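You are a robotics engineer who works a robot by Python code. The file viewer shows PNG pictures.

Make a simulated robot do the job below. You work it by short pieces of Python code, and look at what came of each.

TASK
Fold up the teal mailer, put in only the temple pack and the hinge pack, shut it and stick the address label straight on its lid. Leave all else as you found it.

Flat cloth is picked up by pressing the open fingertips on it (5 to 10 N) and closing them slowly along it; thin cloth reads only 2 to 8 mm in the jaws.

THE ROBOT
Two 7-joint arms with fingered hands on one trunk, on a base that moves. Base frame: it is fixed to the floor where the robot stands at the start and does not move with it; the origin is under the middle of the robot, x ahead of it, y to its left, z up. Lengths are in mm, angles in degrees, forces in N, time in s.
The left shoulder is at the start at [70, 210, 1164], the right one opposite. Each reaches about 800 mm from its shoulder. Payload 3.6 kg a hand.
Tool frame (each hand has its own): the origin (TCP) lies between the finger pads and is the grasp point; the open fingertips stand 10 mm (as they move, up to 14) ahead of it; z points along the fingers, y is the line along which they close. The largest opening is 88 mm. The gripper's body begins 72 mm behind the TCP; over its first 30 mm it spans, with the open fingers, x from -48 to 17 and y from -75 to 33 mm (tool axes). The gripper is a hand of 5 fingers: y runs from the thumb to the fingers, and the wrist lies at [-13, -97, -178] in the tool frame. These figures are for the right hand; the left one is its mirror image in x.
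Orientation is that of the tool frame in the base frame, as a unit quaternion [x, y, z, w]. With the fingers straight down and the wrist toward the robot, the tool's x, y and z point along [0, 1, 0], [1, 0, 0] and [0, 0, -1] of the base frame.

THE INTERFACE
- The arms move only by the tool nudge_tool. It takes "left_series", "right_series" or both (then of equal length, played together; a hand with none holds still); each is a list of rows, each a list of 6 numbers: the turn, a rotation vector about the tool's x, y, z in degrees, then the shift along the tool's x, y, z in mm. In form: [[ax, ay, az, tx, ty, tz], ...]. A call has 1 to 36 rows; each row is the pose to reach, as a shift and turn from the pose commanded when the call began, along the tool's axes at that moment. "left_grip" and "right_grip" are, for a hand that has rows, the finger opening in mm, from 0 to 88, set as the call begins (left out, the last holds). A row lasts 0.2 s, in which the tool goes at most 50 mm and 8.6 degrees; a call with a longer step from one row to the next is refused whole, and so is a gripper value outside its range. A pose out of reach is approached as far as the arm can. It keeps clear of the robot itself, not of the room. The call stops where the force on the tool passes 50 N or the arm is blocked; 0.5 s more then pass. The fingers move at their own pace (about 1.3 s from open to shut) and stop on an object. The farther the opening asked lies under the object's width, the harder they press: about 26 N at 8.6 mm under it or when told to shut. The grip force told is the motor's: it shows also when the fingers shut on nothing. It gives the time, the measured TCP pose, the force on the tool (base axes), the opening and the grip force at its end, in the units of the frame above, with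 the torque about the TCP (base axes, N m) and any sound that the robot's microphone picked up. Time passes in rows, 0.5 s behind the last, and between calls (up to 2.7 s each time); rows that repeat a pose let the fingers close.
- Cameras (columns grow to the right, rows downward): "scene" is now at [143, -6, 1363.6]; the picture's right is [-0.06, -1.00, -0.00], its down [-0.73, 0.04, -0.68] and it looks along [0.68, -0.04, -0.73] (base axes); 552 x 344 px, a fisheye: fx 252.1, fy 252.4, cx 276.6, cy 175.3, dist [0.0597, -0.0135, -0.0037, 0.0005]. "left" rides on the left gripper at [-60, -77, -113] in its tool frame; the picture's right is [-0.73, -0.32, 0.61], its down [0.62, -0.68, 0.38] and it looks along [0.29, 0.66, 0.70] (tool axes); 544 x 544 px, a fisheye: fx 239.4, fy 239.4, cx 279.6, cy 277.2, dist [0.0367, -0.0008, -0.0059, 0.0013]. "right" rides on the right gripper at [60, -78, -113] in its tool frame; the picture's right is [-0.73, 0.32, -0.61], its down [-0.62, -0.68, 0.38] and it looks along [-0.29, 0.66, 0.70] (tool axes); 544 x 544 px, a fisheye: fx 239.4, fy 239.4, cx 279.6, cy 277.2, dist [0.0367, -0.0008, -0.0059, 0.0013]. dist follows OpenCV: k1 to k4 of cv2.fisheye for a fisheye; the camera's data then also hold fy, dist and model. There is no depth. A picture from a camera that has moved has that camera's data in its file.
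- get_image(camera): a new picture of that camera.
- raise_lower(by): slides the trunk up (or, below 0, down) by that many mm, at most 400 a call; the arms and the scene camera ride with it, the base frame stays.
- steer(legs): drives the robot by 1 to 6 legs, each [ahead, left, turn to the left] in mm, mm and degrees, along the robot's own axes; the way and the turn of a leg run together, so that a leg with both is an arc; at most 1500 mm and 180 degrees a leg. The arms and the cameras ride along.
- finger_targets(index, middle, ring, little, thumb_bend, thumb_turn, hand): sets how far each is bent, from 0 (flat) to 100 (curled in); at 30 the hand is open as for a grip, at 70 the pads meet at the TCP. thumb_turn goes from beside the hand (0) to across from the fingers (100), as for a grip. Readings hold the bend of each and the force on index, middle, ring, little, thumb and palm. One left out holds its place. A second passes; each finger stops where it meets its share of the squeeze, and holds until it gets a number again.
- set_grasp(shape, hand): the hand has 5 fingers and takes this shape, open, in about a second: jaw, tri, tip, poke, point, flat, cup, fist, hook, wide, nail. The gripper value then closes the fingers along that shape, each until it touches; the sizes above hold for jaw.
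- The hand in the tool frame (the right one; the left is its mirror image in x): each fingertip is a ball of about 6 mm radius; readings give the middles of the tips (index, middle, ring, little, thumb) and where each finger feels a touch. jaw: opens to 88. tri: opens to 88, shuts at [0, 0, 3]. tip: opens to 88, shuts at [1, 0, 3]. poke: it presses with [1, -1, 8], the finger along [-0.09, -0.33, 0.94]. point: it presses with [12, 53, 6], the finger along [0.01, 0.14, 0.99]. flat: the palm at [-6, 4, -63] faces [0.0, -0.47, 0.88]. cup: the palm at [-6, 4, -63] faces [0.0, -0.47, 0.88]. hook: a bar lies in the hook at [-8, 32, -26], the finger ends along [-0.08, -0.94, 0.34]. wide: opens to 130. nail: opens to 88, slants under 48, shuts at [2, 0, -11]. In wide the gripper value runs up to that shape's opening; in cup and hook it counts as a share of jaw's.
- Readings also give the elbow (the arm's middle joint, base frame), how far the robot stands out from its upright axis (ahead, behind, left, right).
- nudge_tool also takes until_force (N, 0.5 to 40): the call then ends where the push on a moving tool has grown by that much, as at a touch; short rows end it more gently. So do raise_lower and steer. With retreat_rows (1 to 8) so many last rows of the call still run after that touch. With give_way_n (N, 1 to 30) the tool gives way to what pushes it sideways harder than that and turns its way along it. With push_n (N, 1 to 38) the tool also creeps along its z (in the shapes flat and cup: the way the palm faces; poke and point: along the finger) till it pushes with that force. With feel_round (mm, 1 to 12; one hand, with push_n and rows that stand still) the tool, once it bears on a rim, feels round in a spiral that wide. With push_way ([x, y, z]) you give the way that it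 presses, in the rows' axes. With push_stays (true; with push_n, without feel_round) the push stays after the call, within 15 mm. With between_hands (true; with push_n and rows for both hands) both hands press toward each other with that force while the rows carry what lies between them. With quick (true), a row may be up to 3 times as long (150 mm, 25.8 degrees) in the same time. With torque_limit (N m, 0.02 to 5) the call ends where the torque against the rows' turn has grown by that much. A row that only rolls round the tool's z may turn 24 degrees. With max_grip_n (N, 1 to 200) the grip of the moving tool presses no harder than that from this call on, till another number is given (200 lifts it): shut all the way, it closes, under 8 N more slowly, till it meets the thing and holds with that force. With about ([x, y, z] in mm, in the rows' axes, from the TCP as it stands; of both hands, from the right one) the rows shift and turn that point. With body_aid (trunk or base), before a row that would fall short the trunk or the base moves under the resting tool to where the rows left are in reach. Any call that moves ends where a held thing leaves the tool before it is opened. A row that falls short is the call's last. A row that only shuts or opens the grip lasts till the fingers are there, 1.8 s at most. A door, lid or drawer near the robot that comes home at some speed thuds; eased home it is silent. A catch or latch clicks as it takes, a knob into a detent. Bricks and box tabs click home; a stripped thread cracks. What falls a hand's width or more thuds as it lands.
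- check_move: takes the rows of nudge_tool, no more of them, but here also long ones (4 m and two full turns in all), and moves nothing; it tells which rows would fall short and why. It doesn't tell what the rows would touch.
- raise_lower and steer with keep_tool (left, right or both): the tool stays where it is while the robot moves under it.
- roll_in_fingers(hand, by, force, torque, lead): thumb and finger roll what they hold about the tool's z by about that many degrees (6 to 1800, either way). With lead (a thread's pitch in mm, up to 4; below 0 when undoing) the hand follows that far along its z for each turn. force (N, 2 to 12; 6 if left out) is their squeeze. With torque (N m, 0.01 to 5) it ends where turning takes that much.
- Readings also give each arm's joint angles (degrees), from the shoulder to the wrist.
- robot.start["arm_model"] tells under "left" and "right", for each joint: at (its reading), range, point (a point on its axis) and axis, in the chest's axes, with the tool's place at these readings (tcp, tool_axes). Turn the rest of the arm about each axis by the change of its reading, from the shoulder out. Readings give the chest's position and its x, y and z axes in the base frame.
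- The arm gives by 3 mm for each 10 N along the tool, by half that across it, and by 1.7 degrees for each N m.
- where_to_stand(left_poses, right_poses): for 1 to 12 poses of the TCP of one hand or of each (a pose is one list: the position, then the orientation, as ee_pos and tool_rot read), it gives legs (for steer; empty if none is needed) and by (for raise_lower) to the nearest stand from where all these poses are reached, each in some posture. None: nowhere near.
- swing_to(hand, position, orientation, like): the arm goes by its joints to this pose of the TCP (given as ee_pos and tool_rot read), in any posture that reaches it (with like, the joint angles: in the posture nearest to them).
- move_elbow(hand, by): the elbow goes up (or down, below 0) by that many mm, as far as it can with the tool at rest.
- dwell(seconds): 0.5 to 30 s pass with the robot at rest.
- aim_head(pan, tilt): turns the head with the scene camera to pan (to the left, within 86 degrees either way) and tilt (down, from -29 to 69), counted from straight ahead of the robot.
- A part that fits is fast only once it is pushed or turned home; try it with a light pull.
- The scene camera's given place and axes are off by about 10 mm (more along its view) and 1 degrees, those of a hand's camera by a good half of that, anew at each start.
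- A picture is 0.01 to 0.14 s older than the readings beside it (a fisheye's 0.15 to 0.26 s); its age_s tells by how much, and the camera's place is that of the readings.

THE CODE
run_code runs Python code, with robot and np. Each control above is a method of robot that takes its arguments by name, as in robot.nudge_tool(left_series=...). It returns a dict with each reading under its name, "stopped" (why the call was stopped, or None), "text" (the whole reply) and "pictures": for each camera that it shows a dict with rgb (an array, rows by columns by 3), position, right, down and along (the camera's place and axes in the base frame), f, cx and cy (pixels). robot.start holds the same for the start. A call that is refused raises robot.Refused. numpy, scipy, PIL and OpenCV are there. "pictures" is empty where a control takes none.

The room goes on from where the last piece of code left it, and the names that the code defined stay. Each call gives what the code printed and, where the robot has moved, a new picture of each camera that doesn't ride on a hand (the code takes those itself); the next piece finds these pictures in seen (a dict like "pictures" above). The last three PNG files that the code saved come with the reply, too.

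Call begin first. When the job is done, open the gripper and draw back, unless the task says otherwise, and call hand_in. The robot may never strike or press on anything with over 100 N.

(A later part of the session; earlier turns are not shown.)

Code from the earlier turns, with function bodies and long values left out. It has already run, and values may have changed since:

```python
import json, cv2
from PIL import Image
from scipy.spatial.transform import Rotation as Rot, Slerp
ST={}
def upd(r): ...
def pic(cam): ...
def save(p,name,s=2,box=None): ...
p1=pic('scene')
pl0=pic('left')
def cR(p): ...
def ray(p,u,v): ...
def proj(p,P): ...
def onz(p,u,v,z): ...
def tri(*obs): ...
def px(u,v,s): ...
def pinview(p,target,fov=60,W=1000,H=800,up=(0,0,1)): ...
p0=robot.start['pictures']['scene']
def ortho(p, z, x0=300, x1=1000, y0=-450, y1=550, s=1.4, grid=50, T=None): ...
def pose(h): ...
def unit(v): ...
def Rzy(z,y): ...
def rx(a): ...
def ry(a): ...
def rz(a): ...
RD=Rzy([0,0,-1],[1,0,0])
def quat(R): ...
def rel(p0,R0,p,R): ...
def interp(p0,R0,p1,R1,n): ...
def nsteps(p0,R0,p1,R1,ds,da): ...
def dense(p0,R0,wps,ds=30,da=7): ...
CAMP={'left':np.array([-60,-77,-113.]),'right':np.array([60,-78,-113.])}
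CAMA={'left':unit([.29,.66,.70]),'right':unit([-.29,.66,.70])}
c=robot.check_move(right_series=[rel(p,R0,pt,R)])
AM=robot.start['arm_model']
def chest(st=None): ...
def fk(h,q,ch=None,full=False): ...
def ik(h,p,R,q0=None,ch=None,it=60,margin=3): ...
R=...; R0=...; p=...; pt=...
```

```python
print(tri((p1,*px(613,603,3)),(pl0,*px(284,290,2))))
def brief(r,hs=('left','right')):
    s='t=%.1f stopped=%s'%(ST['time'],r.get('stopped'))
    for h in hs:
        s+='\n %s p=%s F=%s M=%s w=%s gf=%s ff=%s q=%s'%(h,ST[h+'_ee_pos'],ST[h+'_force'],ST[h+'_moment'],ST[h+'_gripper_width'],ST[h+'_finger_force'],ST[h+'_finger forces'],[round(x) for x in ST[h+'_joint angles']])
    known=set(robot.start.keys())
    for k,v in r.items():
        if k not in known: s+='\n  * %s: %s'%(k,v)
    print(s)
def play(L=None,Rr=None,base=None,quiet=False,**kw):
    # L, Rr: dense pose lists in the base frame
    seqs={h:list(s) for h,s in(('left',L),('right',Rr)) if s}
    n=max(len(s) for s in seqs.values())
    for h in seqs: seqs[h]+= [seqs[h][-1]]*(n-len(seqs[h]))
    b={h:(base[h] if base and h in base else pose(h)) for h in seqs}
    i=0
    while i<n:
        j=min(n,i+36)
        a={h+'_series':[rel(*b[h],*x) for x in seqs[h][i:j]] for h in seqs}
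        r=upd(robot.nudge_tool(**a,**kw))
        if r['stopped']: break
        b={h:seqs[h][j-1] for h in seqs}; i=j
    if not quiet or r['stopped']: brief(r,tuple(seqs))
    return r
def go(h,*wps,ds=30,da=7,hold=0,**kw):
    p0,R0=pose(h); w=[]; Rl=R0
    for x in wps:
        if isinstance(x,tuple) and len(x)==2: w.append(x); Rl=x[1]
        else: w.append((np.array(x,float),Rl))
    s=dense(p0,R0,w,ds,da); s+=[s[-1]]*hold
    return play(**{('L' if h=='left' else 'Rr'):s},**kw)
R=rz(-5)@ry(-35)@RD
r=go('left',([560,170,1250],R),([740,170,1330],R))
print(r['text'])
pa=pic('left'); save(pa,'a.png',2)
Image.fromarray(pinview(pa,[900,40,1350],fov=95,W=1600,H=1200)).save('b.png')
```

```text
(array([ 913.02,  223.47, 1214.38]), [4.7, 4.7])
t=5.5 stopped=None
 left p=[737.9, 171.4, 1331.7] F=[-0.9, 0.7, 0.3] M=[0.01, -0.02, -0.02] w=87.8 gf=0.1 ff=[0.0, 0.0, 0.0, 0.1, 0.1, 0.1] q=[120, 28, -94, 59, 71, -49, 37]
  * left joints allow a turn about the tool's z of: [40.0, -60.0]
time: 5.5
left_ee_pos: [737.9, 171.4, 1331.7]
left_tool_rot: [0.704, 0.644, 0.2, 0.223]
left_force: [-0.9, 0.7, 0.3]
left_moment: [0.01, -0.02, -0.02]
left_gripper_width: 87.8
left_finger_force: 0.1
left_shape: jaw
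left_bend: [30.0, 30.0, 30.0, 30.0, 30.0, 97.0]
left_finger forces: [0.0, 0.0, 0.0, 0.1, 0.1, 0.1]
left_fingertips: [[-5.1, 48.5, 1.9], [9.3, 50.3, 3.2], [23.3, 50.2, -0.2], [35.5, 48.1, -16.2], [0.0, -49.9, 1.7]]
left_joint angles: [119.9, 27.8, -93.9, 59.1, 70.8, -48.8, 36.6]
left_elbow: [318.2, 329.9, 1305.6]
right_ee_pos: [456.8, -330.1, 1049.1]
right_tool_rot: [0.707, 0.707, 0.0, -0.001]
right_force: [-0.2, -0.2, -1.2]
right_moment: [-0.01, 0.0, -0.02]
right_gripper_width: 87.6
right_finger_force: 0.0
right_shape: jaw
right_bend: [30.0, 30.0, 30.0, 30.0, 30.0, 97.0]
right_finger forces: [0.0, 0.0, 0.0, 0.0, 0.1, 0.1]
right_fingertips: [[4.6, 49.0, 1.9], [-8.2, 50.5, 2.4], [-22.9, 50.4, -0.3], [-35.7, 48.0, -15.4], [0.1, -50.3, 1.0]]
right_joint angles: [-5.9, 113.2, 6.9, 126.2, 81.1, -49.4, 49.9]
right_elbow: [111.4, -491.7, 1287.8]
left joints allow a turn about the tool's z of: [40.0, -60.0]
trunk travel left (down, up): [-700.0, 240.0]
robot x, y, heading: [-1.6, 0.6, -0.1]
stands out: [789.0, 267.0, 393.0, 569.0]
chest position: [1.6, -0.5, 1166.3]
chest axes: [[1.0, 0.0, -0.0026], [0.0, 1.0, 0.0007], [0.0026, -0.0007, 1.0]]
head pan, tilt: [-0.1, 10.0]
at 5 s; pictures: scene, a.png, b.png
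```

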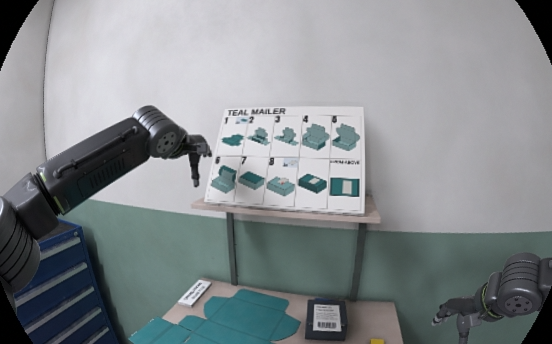

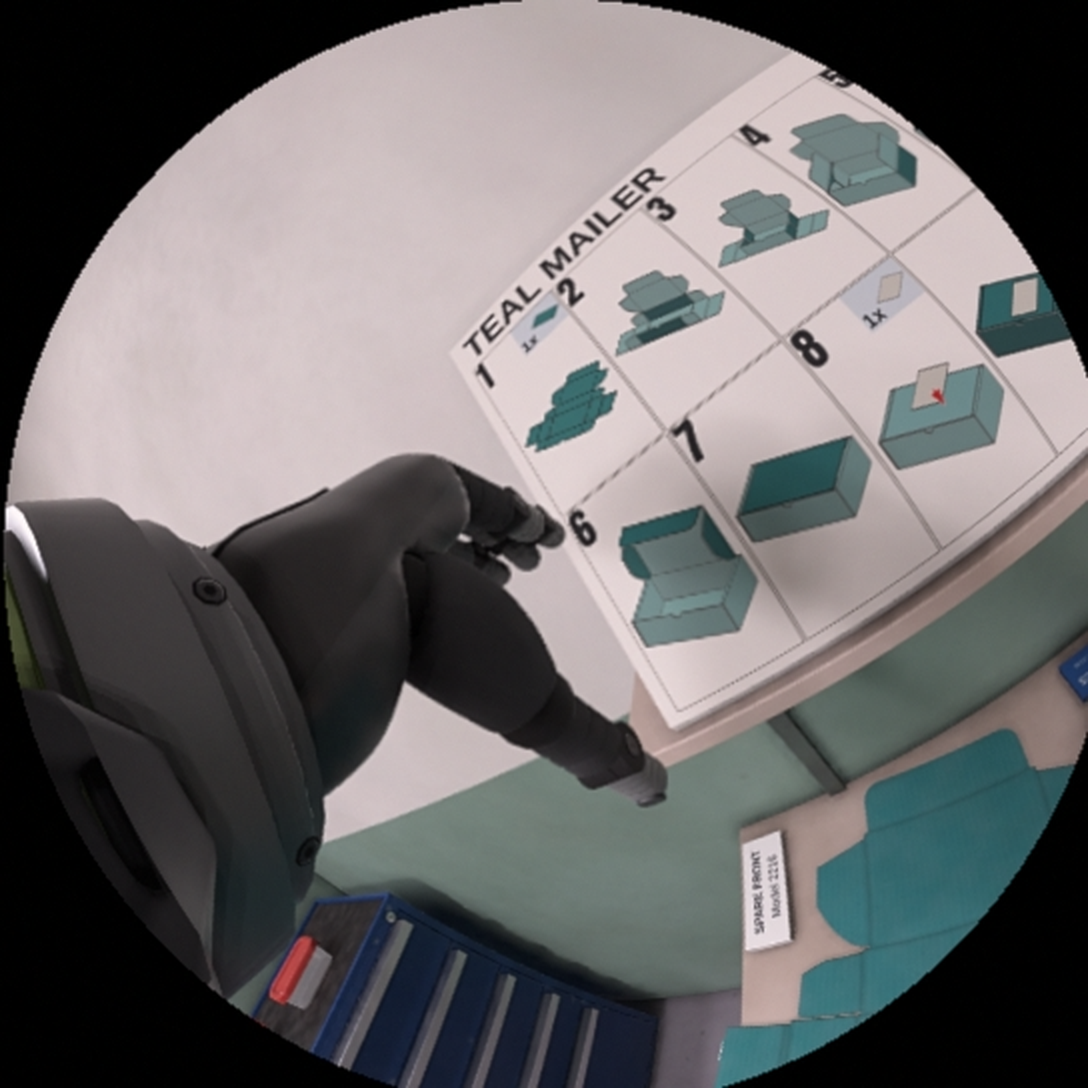

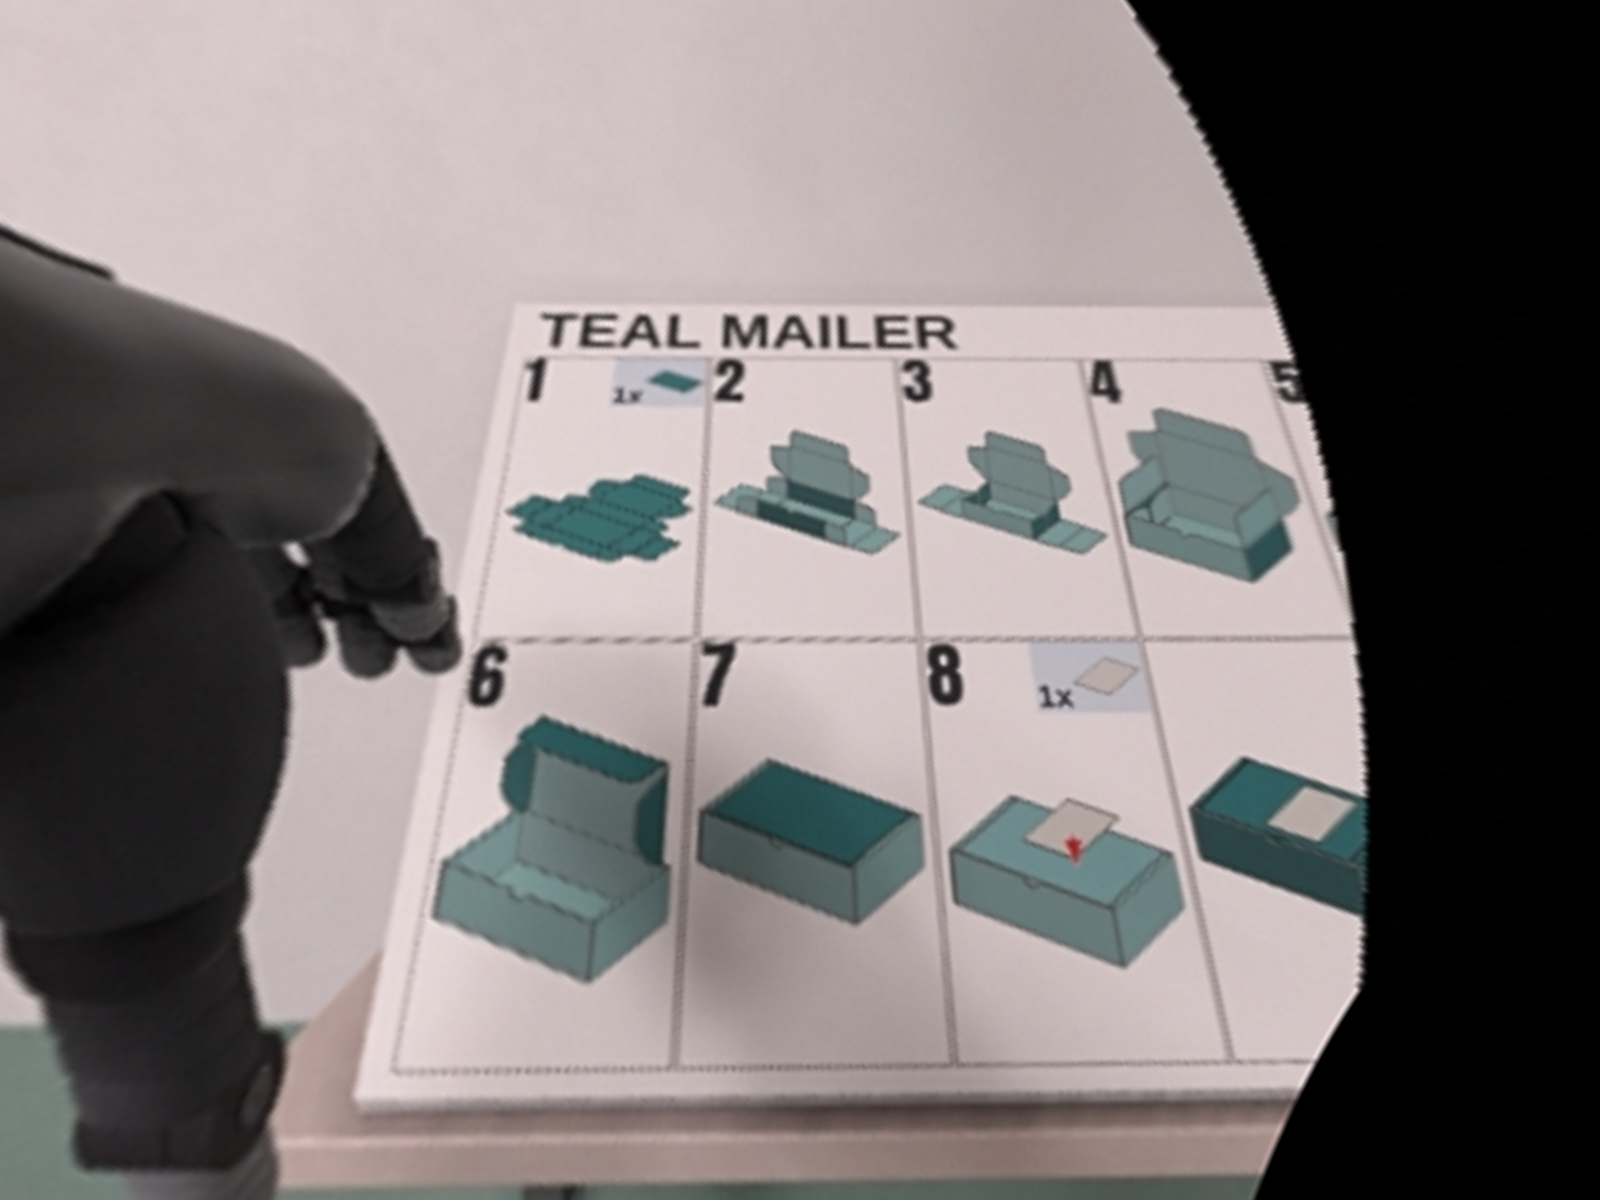

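```python
R=rz(-32)@ry(-35)@RD
r=go('left',([700,20,1340],R))
pb=pic('left'); save(pb,'a.png',2)
Image.fromarray(pinview(pb,[880,-90,1350],fov=85,W=1600,H=1200)).save('b.png')
```

```text
t=7.3 stopped=None
 left p=[699.0, 21.2, 1337.7] F=[-0.9, -0.5, 0.0] M=[0.03, 0.01, 0.01] w=87.8 gf=0.1 ff=[0.0, 0.1, 0.1, 0.0, 0.1, 0.0] q=[116, 19, -84, 58, 89, -44, 14]
  * left joints allow a turn about the tool's z of: [30.0, -80.0]
at 7 s; pictures: scene, a.png, b.png
```

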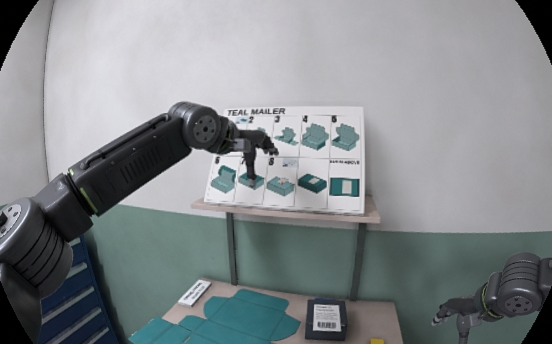

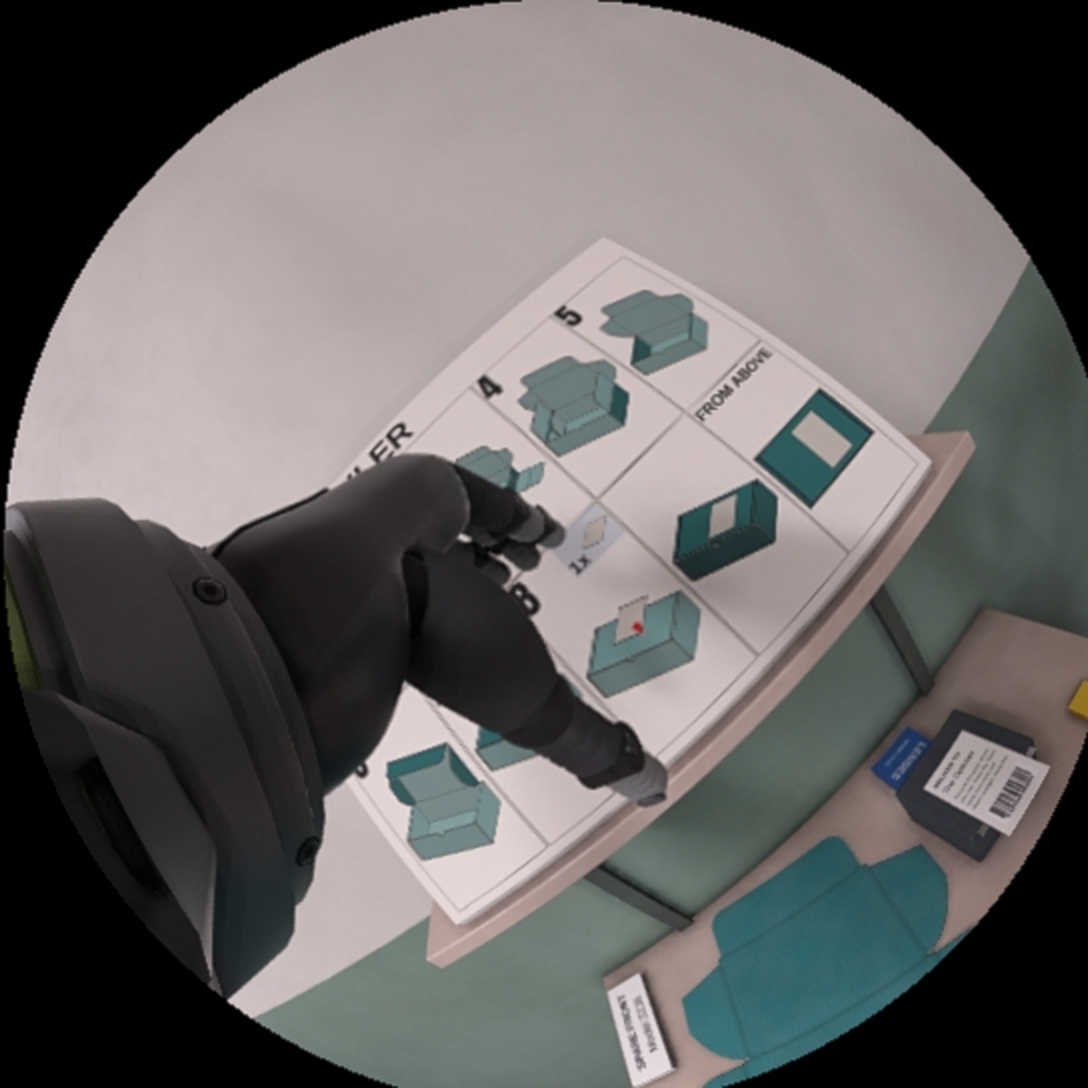

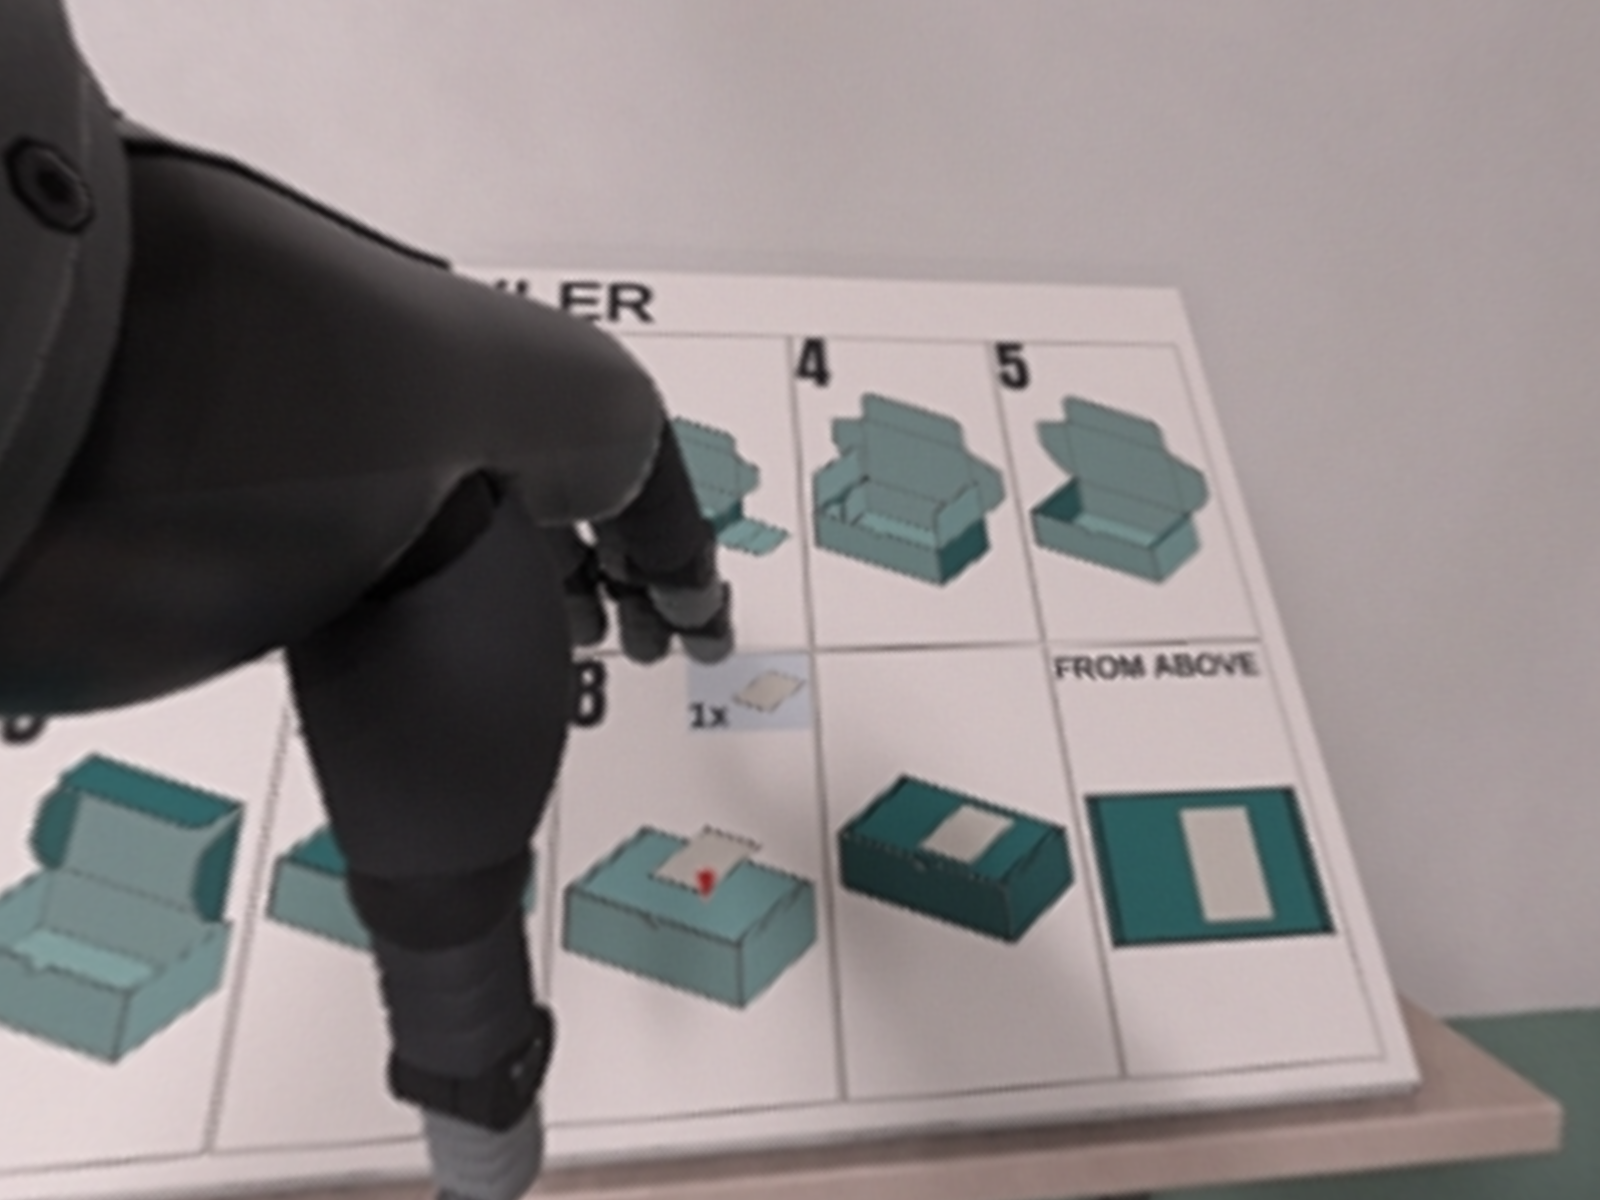

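```python
r=go('left',([560,170,1280],rz(-20)@ry(-25)@RD),([450,230,1100],rz(-25)@RD))
r=upd(robot.aim_head(pan=70,tilt=45)); pL=pic('scene'); save(pL,'a.png',2.5)
r=upd(robot.aim_head(pan=-70,tilt=45)); pR=pic('scene'); save(pR,'b.png',2.5)
r=upd(robot.aim_head(pan=10,tilt=69)); pD=pic('scene'); save(pD,'c.png',2.5)
```

```text
t=11.1 stopped=None
 left p=[451.7, 227.3, 1097.4] F=[1.4, 0.0, -0.3] M=[0.04, 0.0, 0.04] w=87.8 gf=0.1 ff=[0.1, 0.0, 0.0, 0.0, 0.0, 0.1] q=[117, 73, -97, 126, 88, -68, 32]
  * left joints allow a turn about the tool's z of: [90.0, -90.0]
at 17 s; pictures: scene, a.png, b.png, c.png
```

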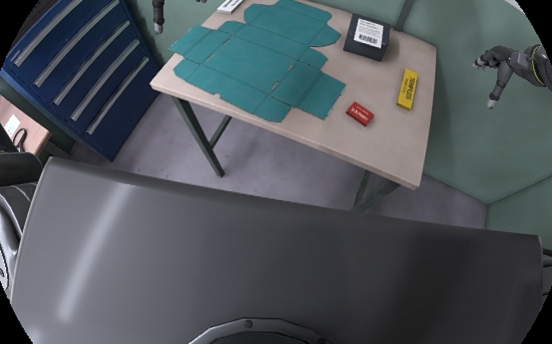

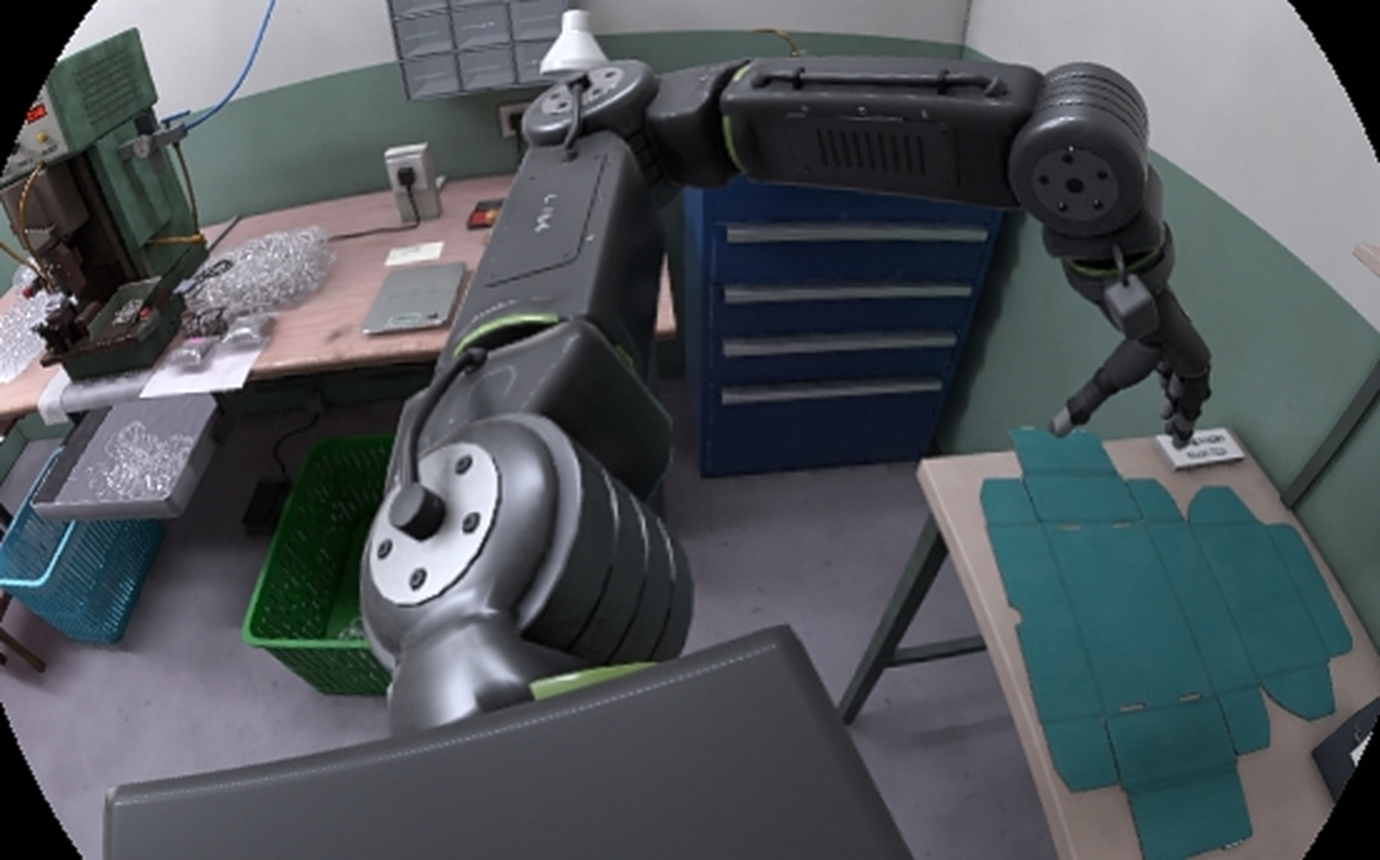

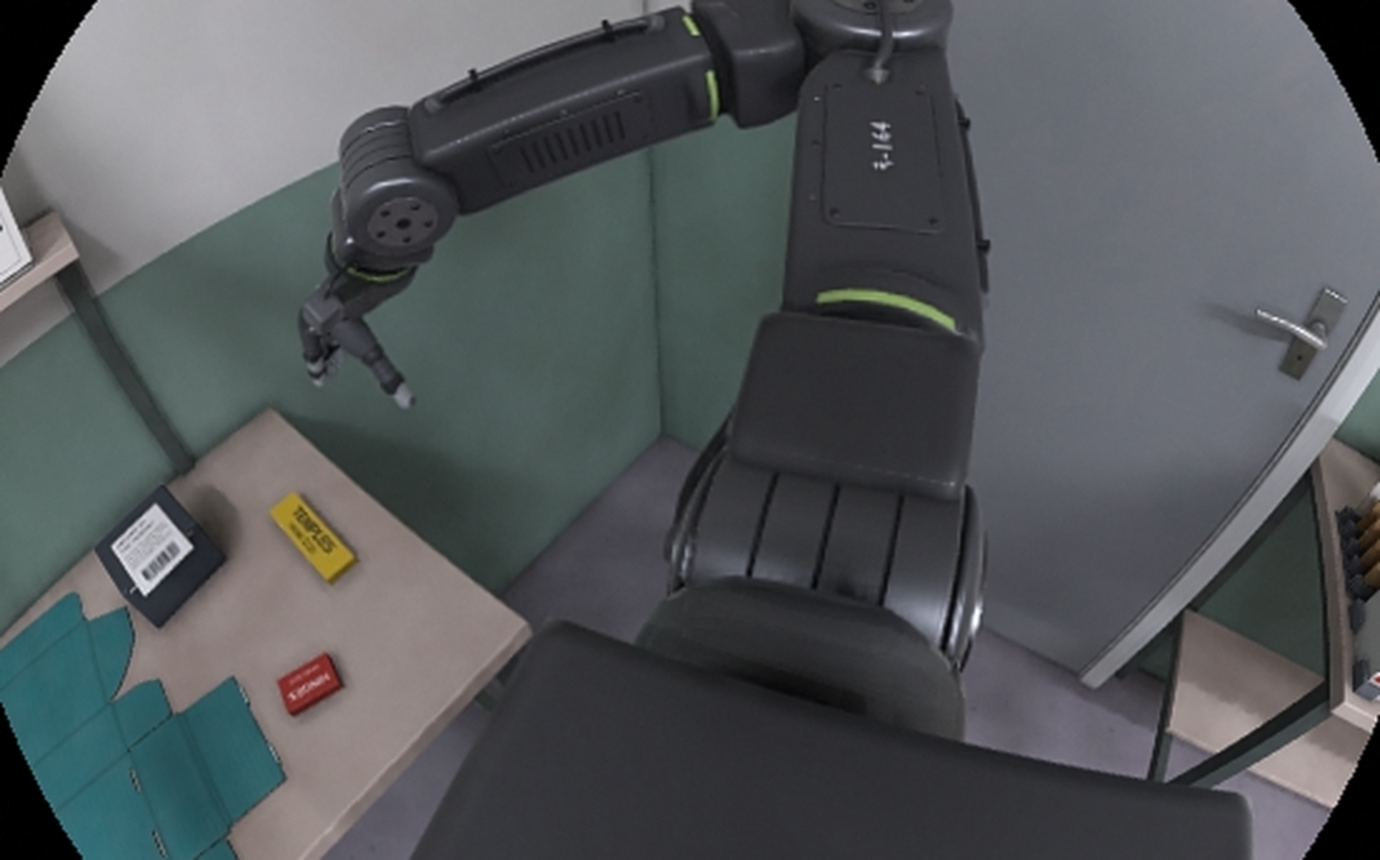

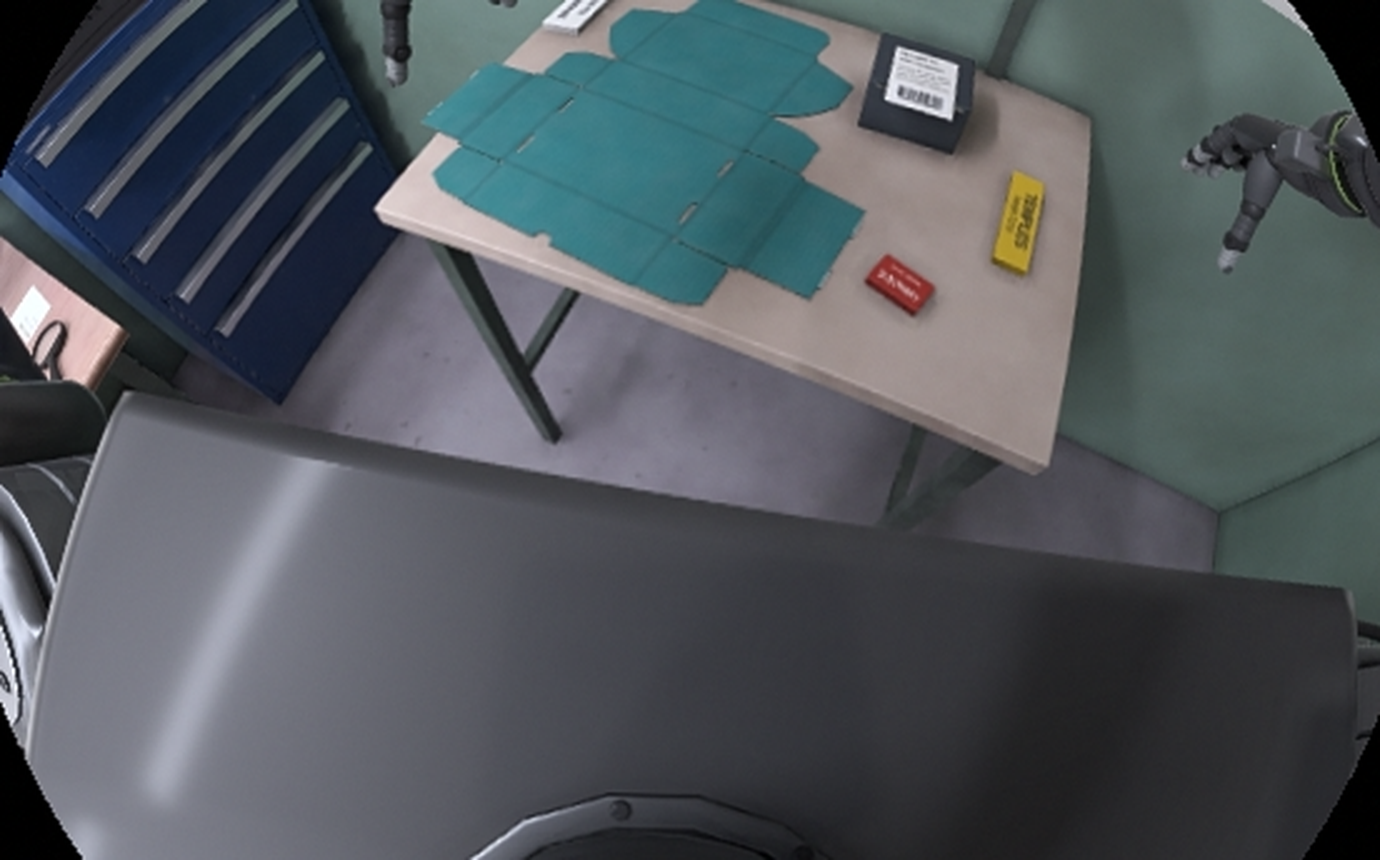

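```python
print('cab floor',onz(pL,*px(702,476,2.5),0),onz(pL,*px(935,455,2.5),0))
print('basket floor',onz(pL,*px(325,692,2.5),0),onz(pL,*px(385,695,2.5),0),'rim',onz(pL,*px(250,638,2.5),350))
print('bench',onz(pL,*px(675,335,2.5),760),onz(pL,*px(250,375,2.5),760),'drawer',onz(pL,*px(180,515,2.5),680))
print('legs',onz(pD,*px(555,441,2.5),0),onz(pL,*px(848,722,2.5),0))
print('table',onz(pD,*px(375,208,2.5),840),onz(pD,*px(1047,466,2.5),840))
print('door',onz(pR,*px(1085,685,2.5),0),'corner',onz(pR,*px(663,436,2.5),0))
```

```text
cab floor [ 523.01 1220.39    0.  ] [1234.68 1047.1     0.  ]
basket floor [-592.64  859.73    0.  ] [-431.86  814.86    0.  ] rim [-592.73  818.68  350.  ]
bench [346.17 895.51 760.  ] [-406.57 1086.83  760.  ] drawer [-549.69  858.55  680.  ]
legs [563.86 411.54   0.  ] [570.38 415.22   0.  ]
table [515.45 445.46 840.  ] [ 332.69 -278.36  840.  ]
door [-663.34 -896.37   -0.  ] corner [  640.19 -1352.53     0.  ]
at 17 s; pictures: none, as the robot has not moved
```

```python
r=upd(robot.steer(legs=[[50,270,0],[0,0,-14]])); brief(r); print(ST['robot x, y, heading'],ST['chest position'])
r=upd(robot.raise_lower(by=60)); brief(r); print(ST['robot x, y, heading'],ST['chest position'],ST['stands out'])
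r=upd(robot.aim_head(pan=0,tilt=48)); ps=pic('scene'); save(ps,'a.png',3)
Image.fromarray(ortho(ps,840,x0=250,x1=1050)).save('b.png')
```

```text
t=20.1 stopped=None
 left p=[542.3, 377.3, 1098.2] F=[0.4, 0.1, 0.6] M=[0.03, 0.0, 0.0] w=87.8 gf=0.0 ff=[0.0, 0.0, 0.0, 0.0, 0.1, 0.0] q=[117, 73, -97, 126, 88, -68, 32]
 right p=[411.8, -165.2, 1049.9] F=[0.3, 0.1, -0.5] M=[0.03, 0.02, 0.0] w=87.6 gf=0.0 ff=[0.0, 0.0, 0.1, 0.0, 0.1, 0.0] q=[-6, 113, 7, 126, 81, -49, 50]
[48.7, 265.7, -14.6] [52.5, 266.4, 1164.8]
t=21.4 stopped=None
 left p=[543.7, 378.4, 1156.2] F=[0.5, 0.1, -0.1] M=[0.03, -0.05, -0.02] w=87.8 gf=0.1 ff=[0.1, 0.0, 0.0, 0.1, 0.0, 0.0] q=[117, 73, -97, 126, 88, -68, 32]
 right p=[413.8, -164.0, 1109.9] F=[0.7, 0.1, -0.6] M=[0.02, -0.02, -0.01] w=87.6 gf=0.0 ff=[0.0, 0.0, 0.1, 0.0, 0.0, 0.0] q=[-6, 113, 7, 126, 81, -49, 50]
[48.6, 265.7, -14.6] [53.8, 269.5, 1224.7] [521.0, 267.0, 562.0, 569.0]
at 23 s; pictures: scene, a.png, b.png
```

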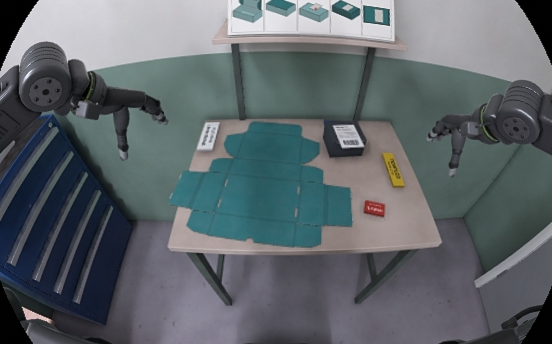

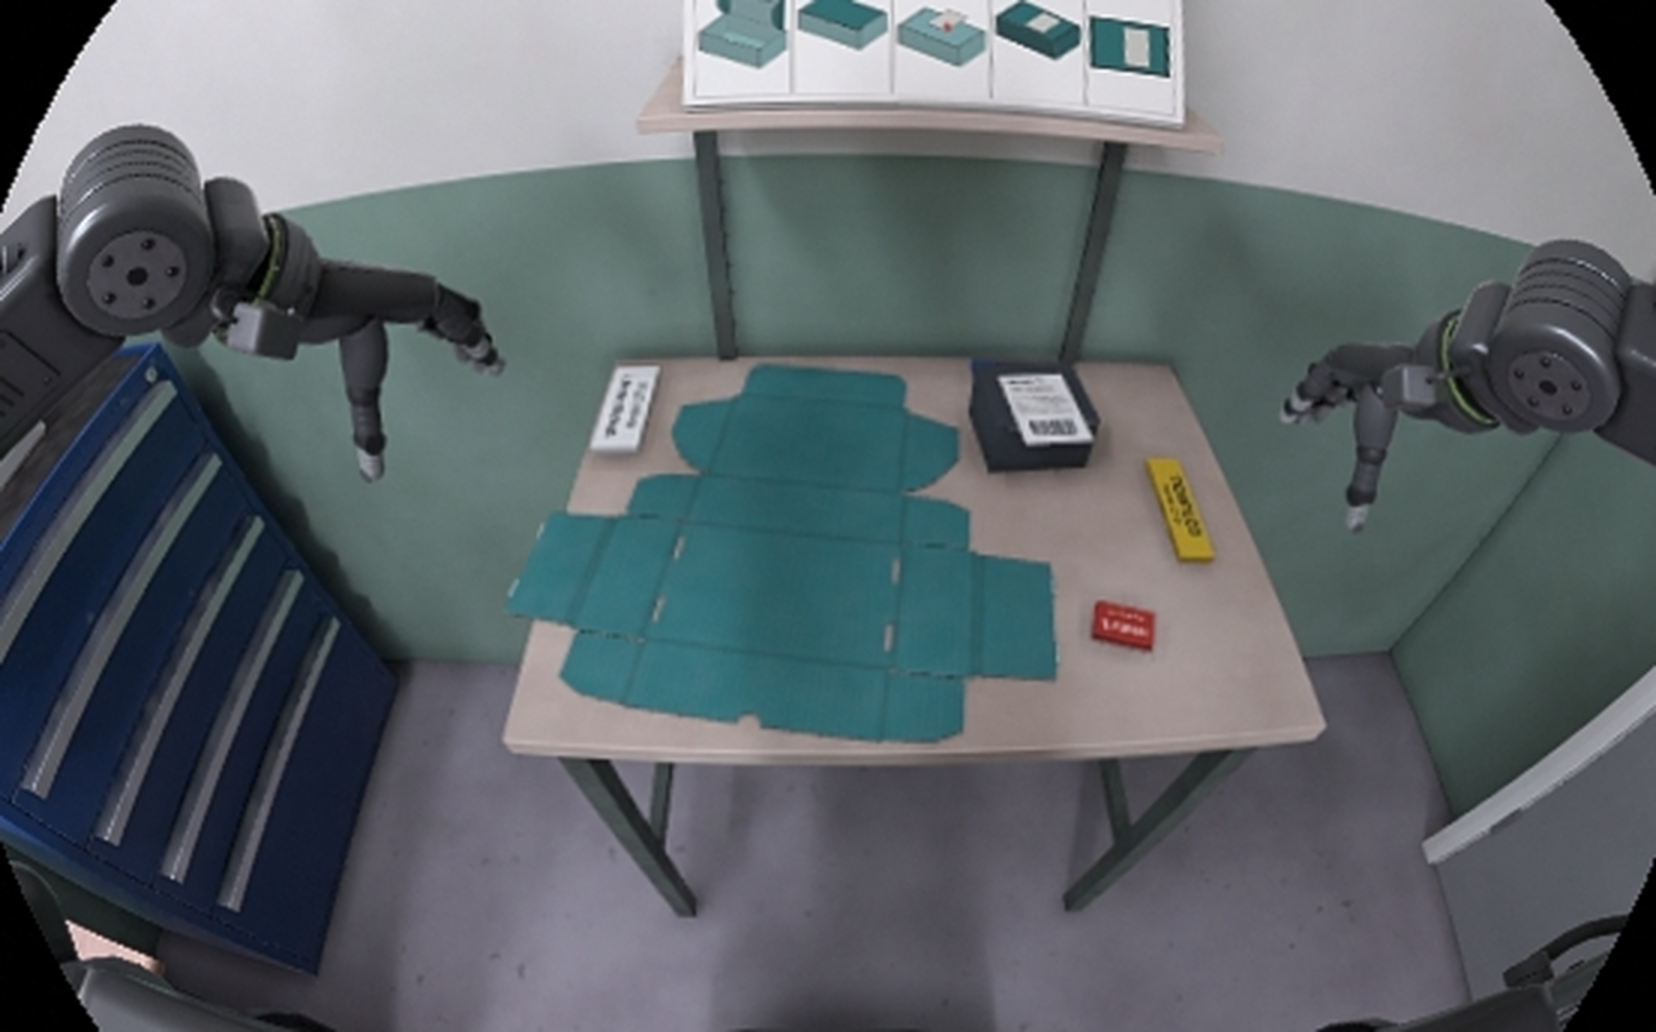

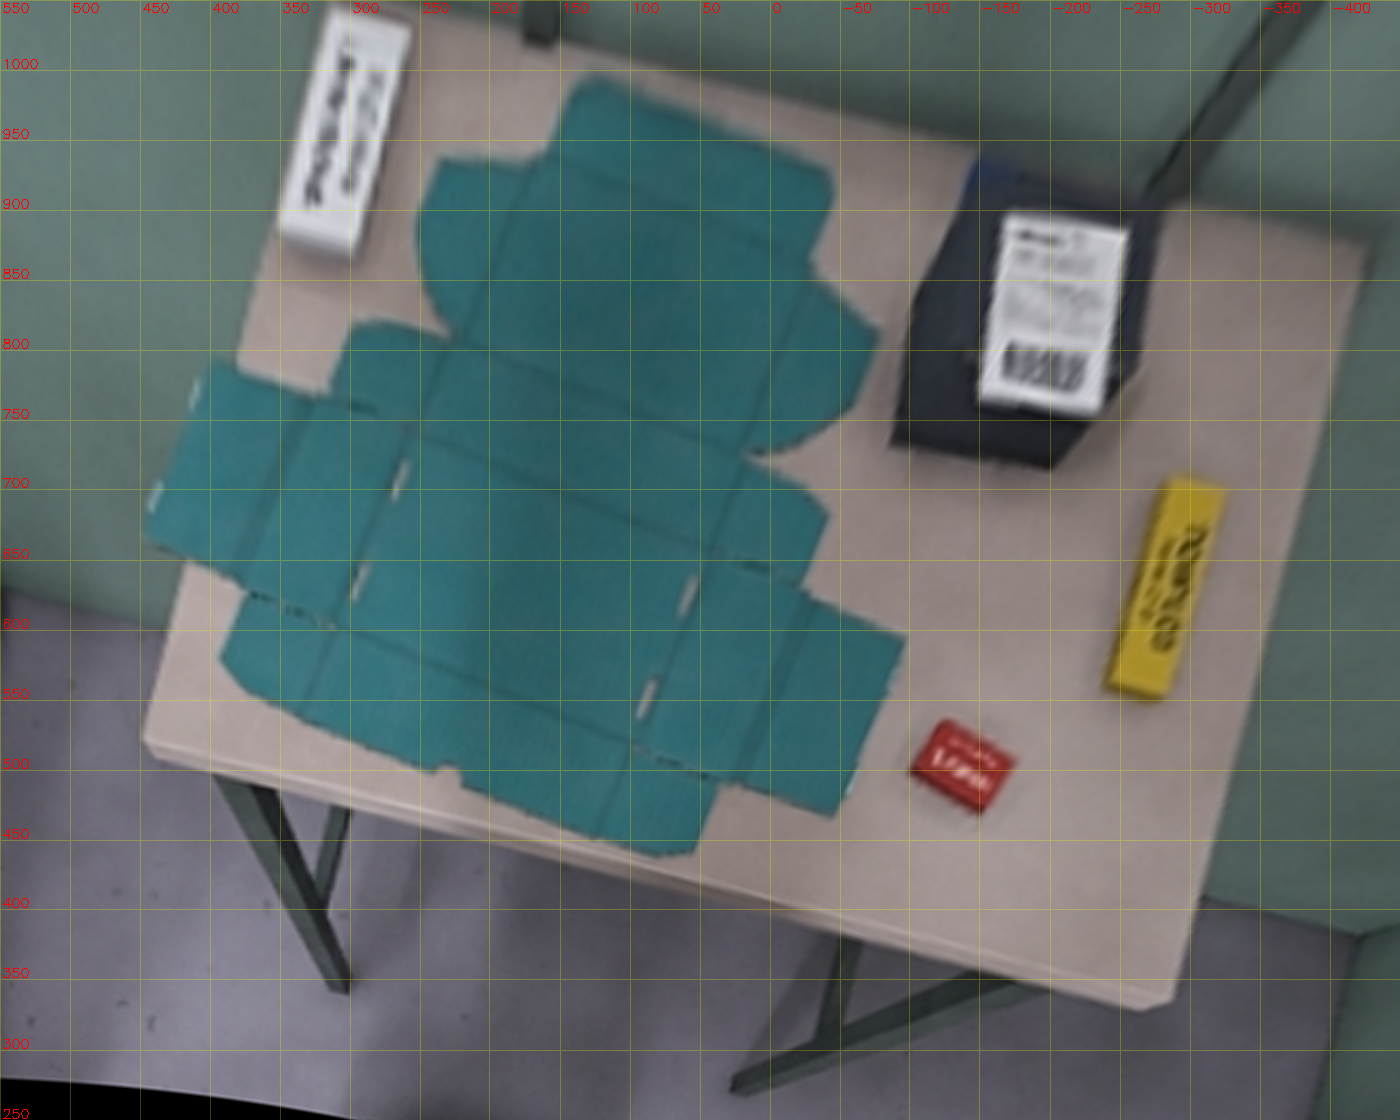

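```python
VIEWS=[]
def grab(cam):
    robot.dwell(seconds=0.5)
    r=robot.get_image(camera=cam); upd(r); p=r['pictures'][cam]; p['cam']=cam
    if cam!='scene': p['tool']=pose(cam)
    return p
ps['cam']='scene'; VIEWS.append(ps)
for pt,yaw,tilt in [([560,330,1040],-14,0),([560,250,980],-45,10),([640,300,1000],-75,5),([520,170,960],-10,0),([660,180,980],-30,5)]:
    R=rz(yaw)@ry(tilt)@RD
    r=go('left',(np.array(pt,float),R)); VIEWS.append(grab('left'))
r=go('left',([540,420,1100],rz(-40)@RD))
for i,k in enumerate((1,2,3)): save(VIEWS[k],'abc'[i]+'.png',1.5)
```

```text
t=24.3 stopped=None
 left p=[560.1, 332.2, 1042.3] F=[-0.4, 0.1, 0.9] M=[0.02, -0.02, 0.02] w=87.8 gf=0.0 ff=[0.1, 0.1, 0.1, 0.0, 0.1, 0.0] q=[104, 59, -106, 130, 56, -71, 78]
  * left joints allow a turn about the tool's z of: [140.0, -100.0]
t=26.4 stopped=None
 left p=[558.6, 246.3, 976.4] F=[-0.3, 0.1, 0.0] M=[0.01, -0.01, 0.01] w=87.8 gf=0.1 ff=[0.0, 0.0, 0.1, 0.1, 0.0, 0.1] q=[96, 43, -108, 111, 70, -55, 45]
  * left joints allow a turn about the tool's z of: [100.0, -110.0]
t=28.5 stopped=None
 left p=[638.8, 300.6, 1002.7] F=[-0.2, 0.7, -0.8] M=[-0.03, 0.01, -0.03] w=87.8 gf=0.1 ff=[0.1, 0.0, 0.0, 0.0, 0.0, 0.1] q=[91, 49, -99, 90, 104, -52, -25]
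  * left joints allow a turn about the tool's z of: [50.0, -140.0]
t=31.6 stopped=None
 left p=[522.8, 171.0, 958.6] F=[-0.1, 0.1, -1.0] M=[0.0, -0.01, 0.05] w=87.8 gf=0.0 ff=[0.0, 0.0, 0.0, 0.0, 0.0, 0.0] q=[94, 22, -111, 115, 47, -79, 107]
  * left joints allow a turn about the tool's z of: [60.0, -90.0]
t=33.7 stopped=None
 left p=[657.4, 179.2, 978.1] F=[0.6, -0.2, -0.2] M=[0.04, -0.01, 0.0] w=87.8 gf=0.1 ff=[0.1, 0.0, 0.1, 0.1, 0.0, 0.0] q=[95, 25, -110, 84, 69, -51, 55]
  * left joints allow a turn about the tool's z of: [80.0, -80.0]
t=36.8 stopped=None
 left p=[542.7, 423.3, 1102.1] F=[0.0, 0.0, 0.4] M=[0.0, 0.05, 0.01] w=87.8 gf=0.1 ff=[0.0, 0.0, 0.1, 0.0, 0.0, 0.1] q=[113, 83, -105, 129, 83, -60, 23]
  * left joints allow a turn about the tool's z of: [100.0, -40.0]
at 37 s; pictures: scene, a.png, b.png, c.png
```

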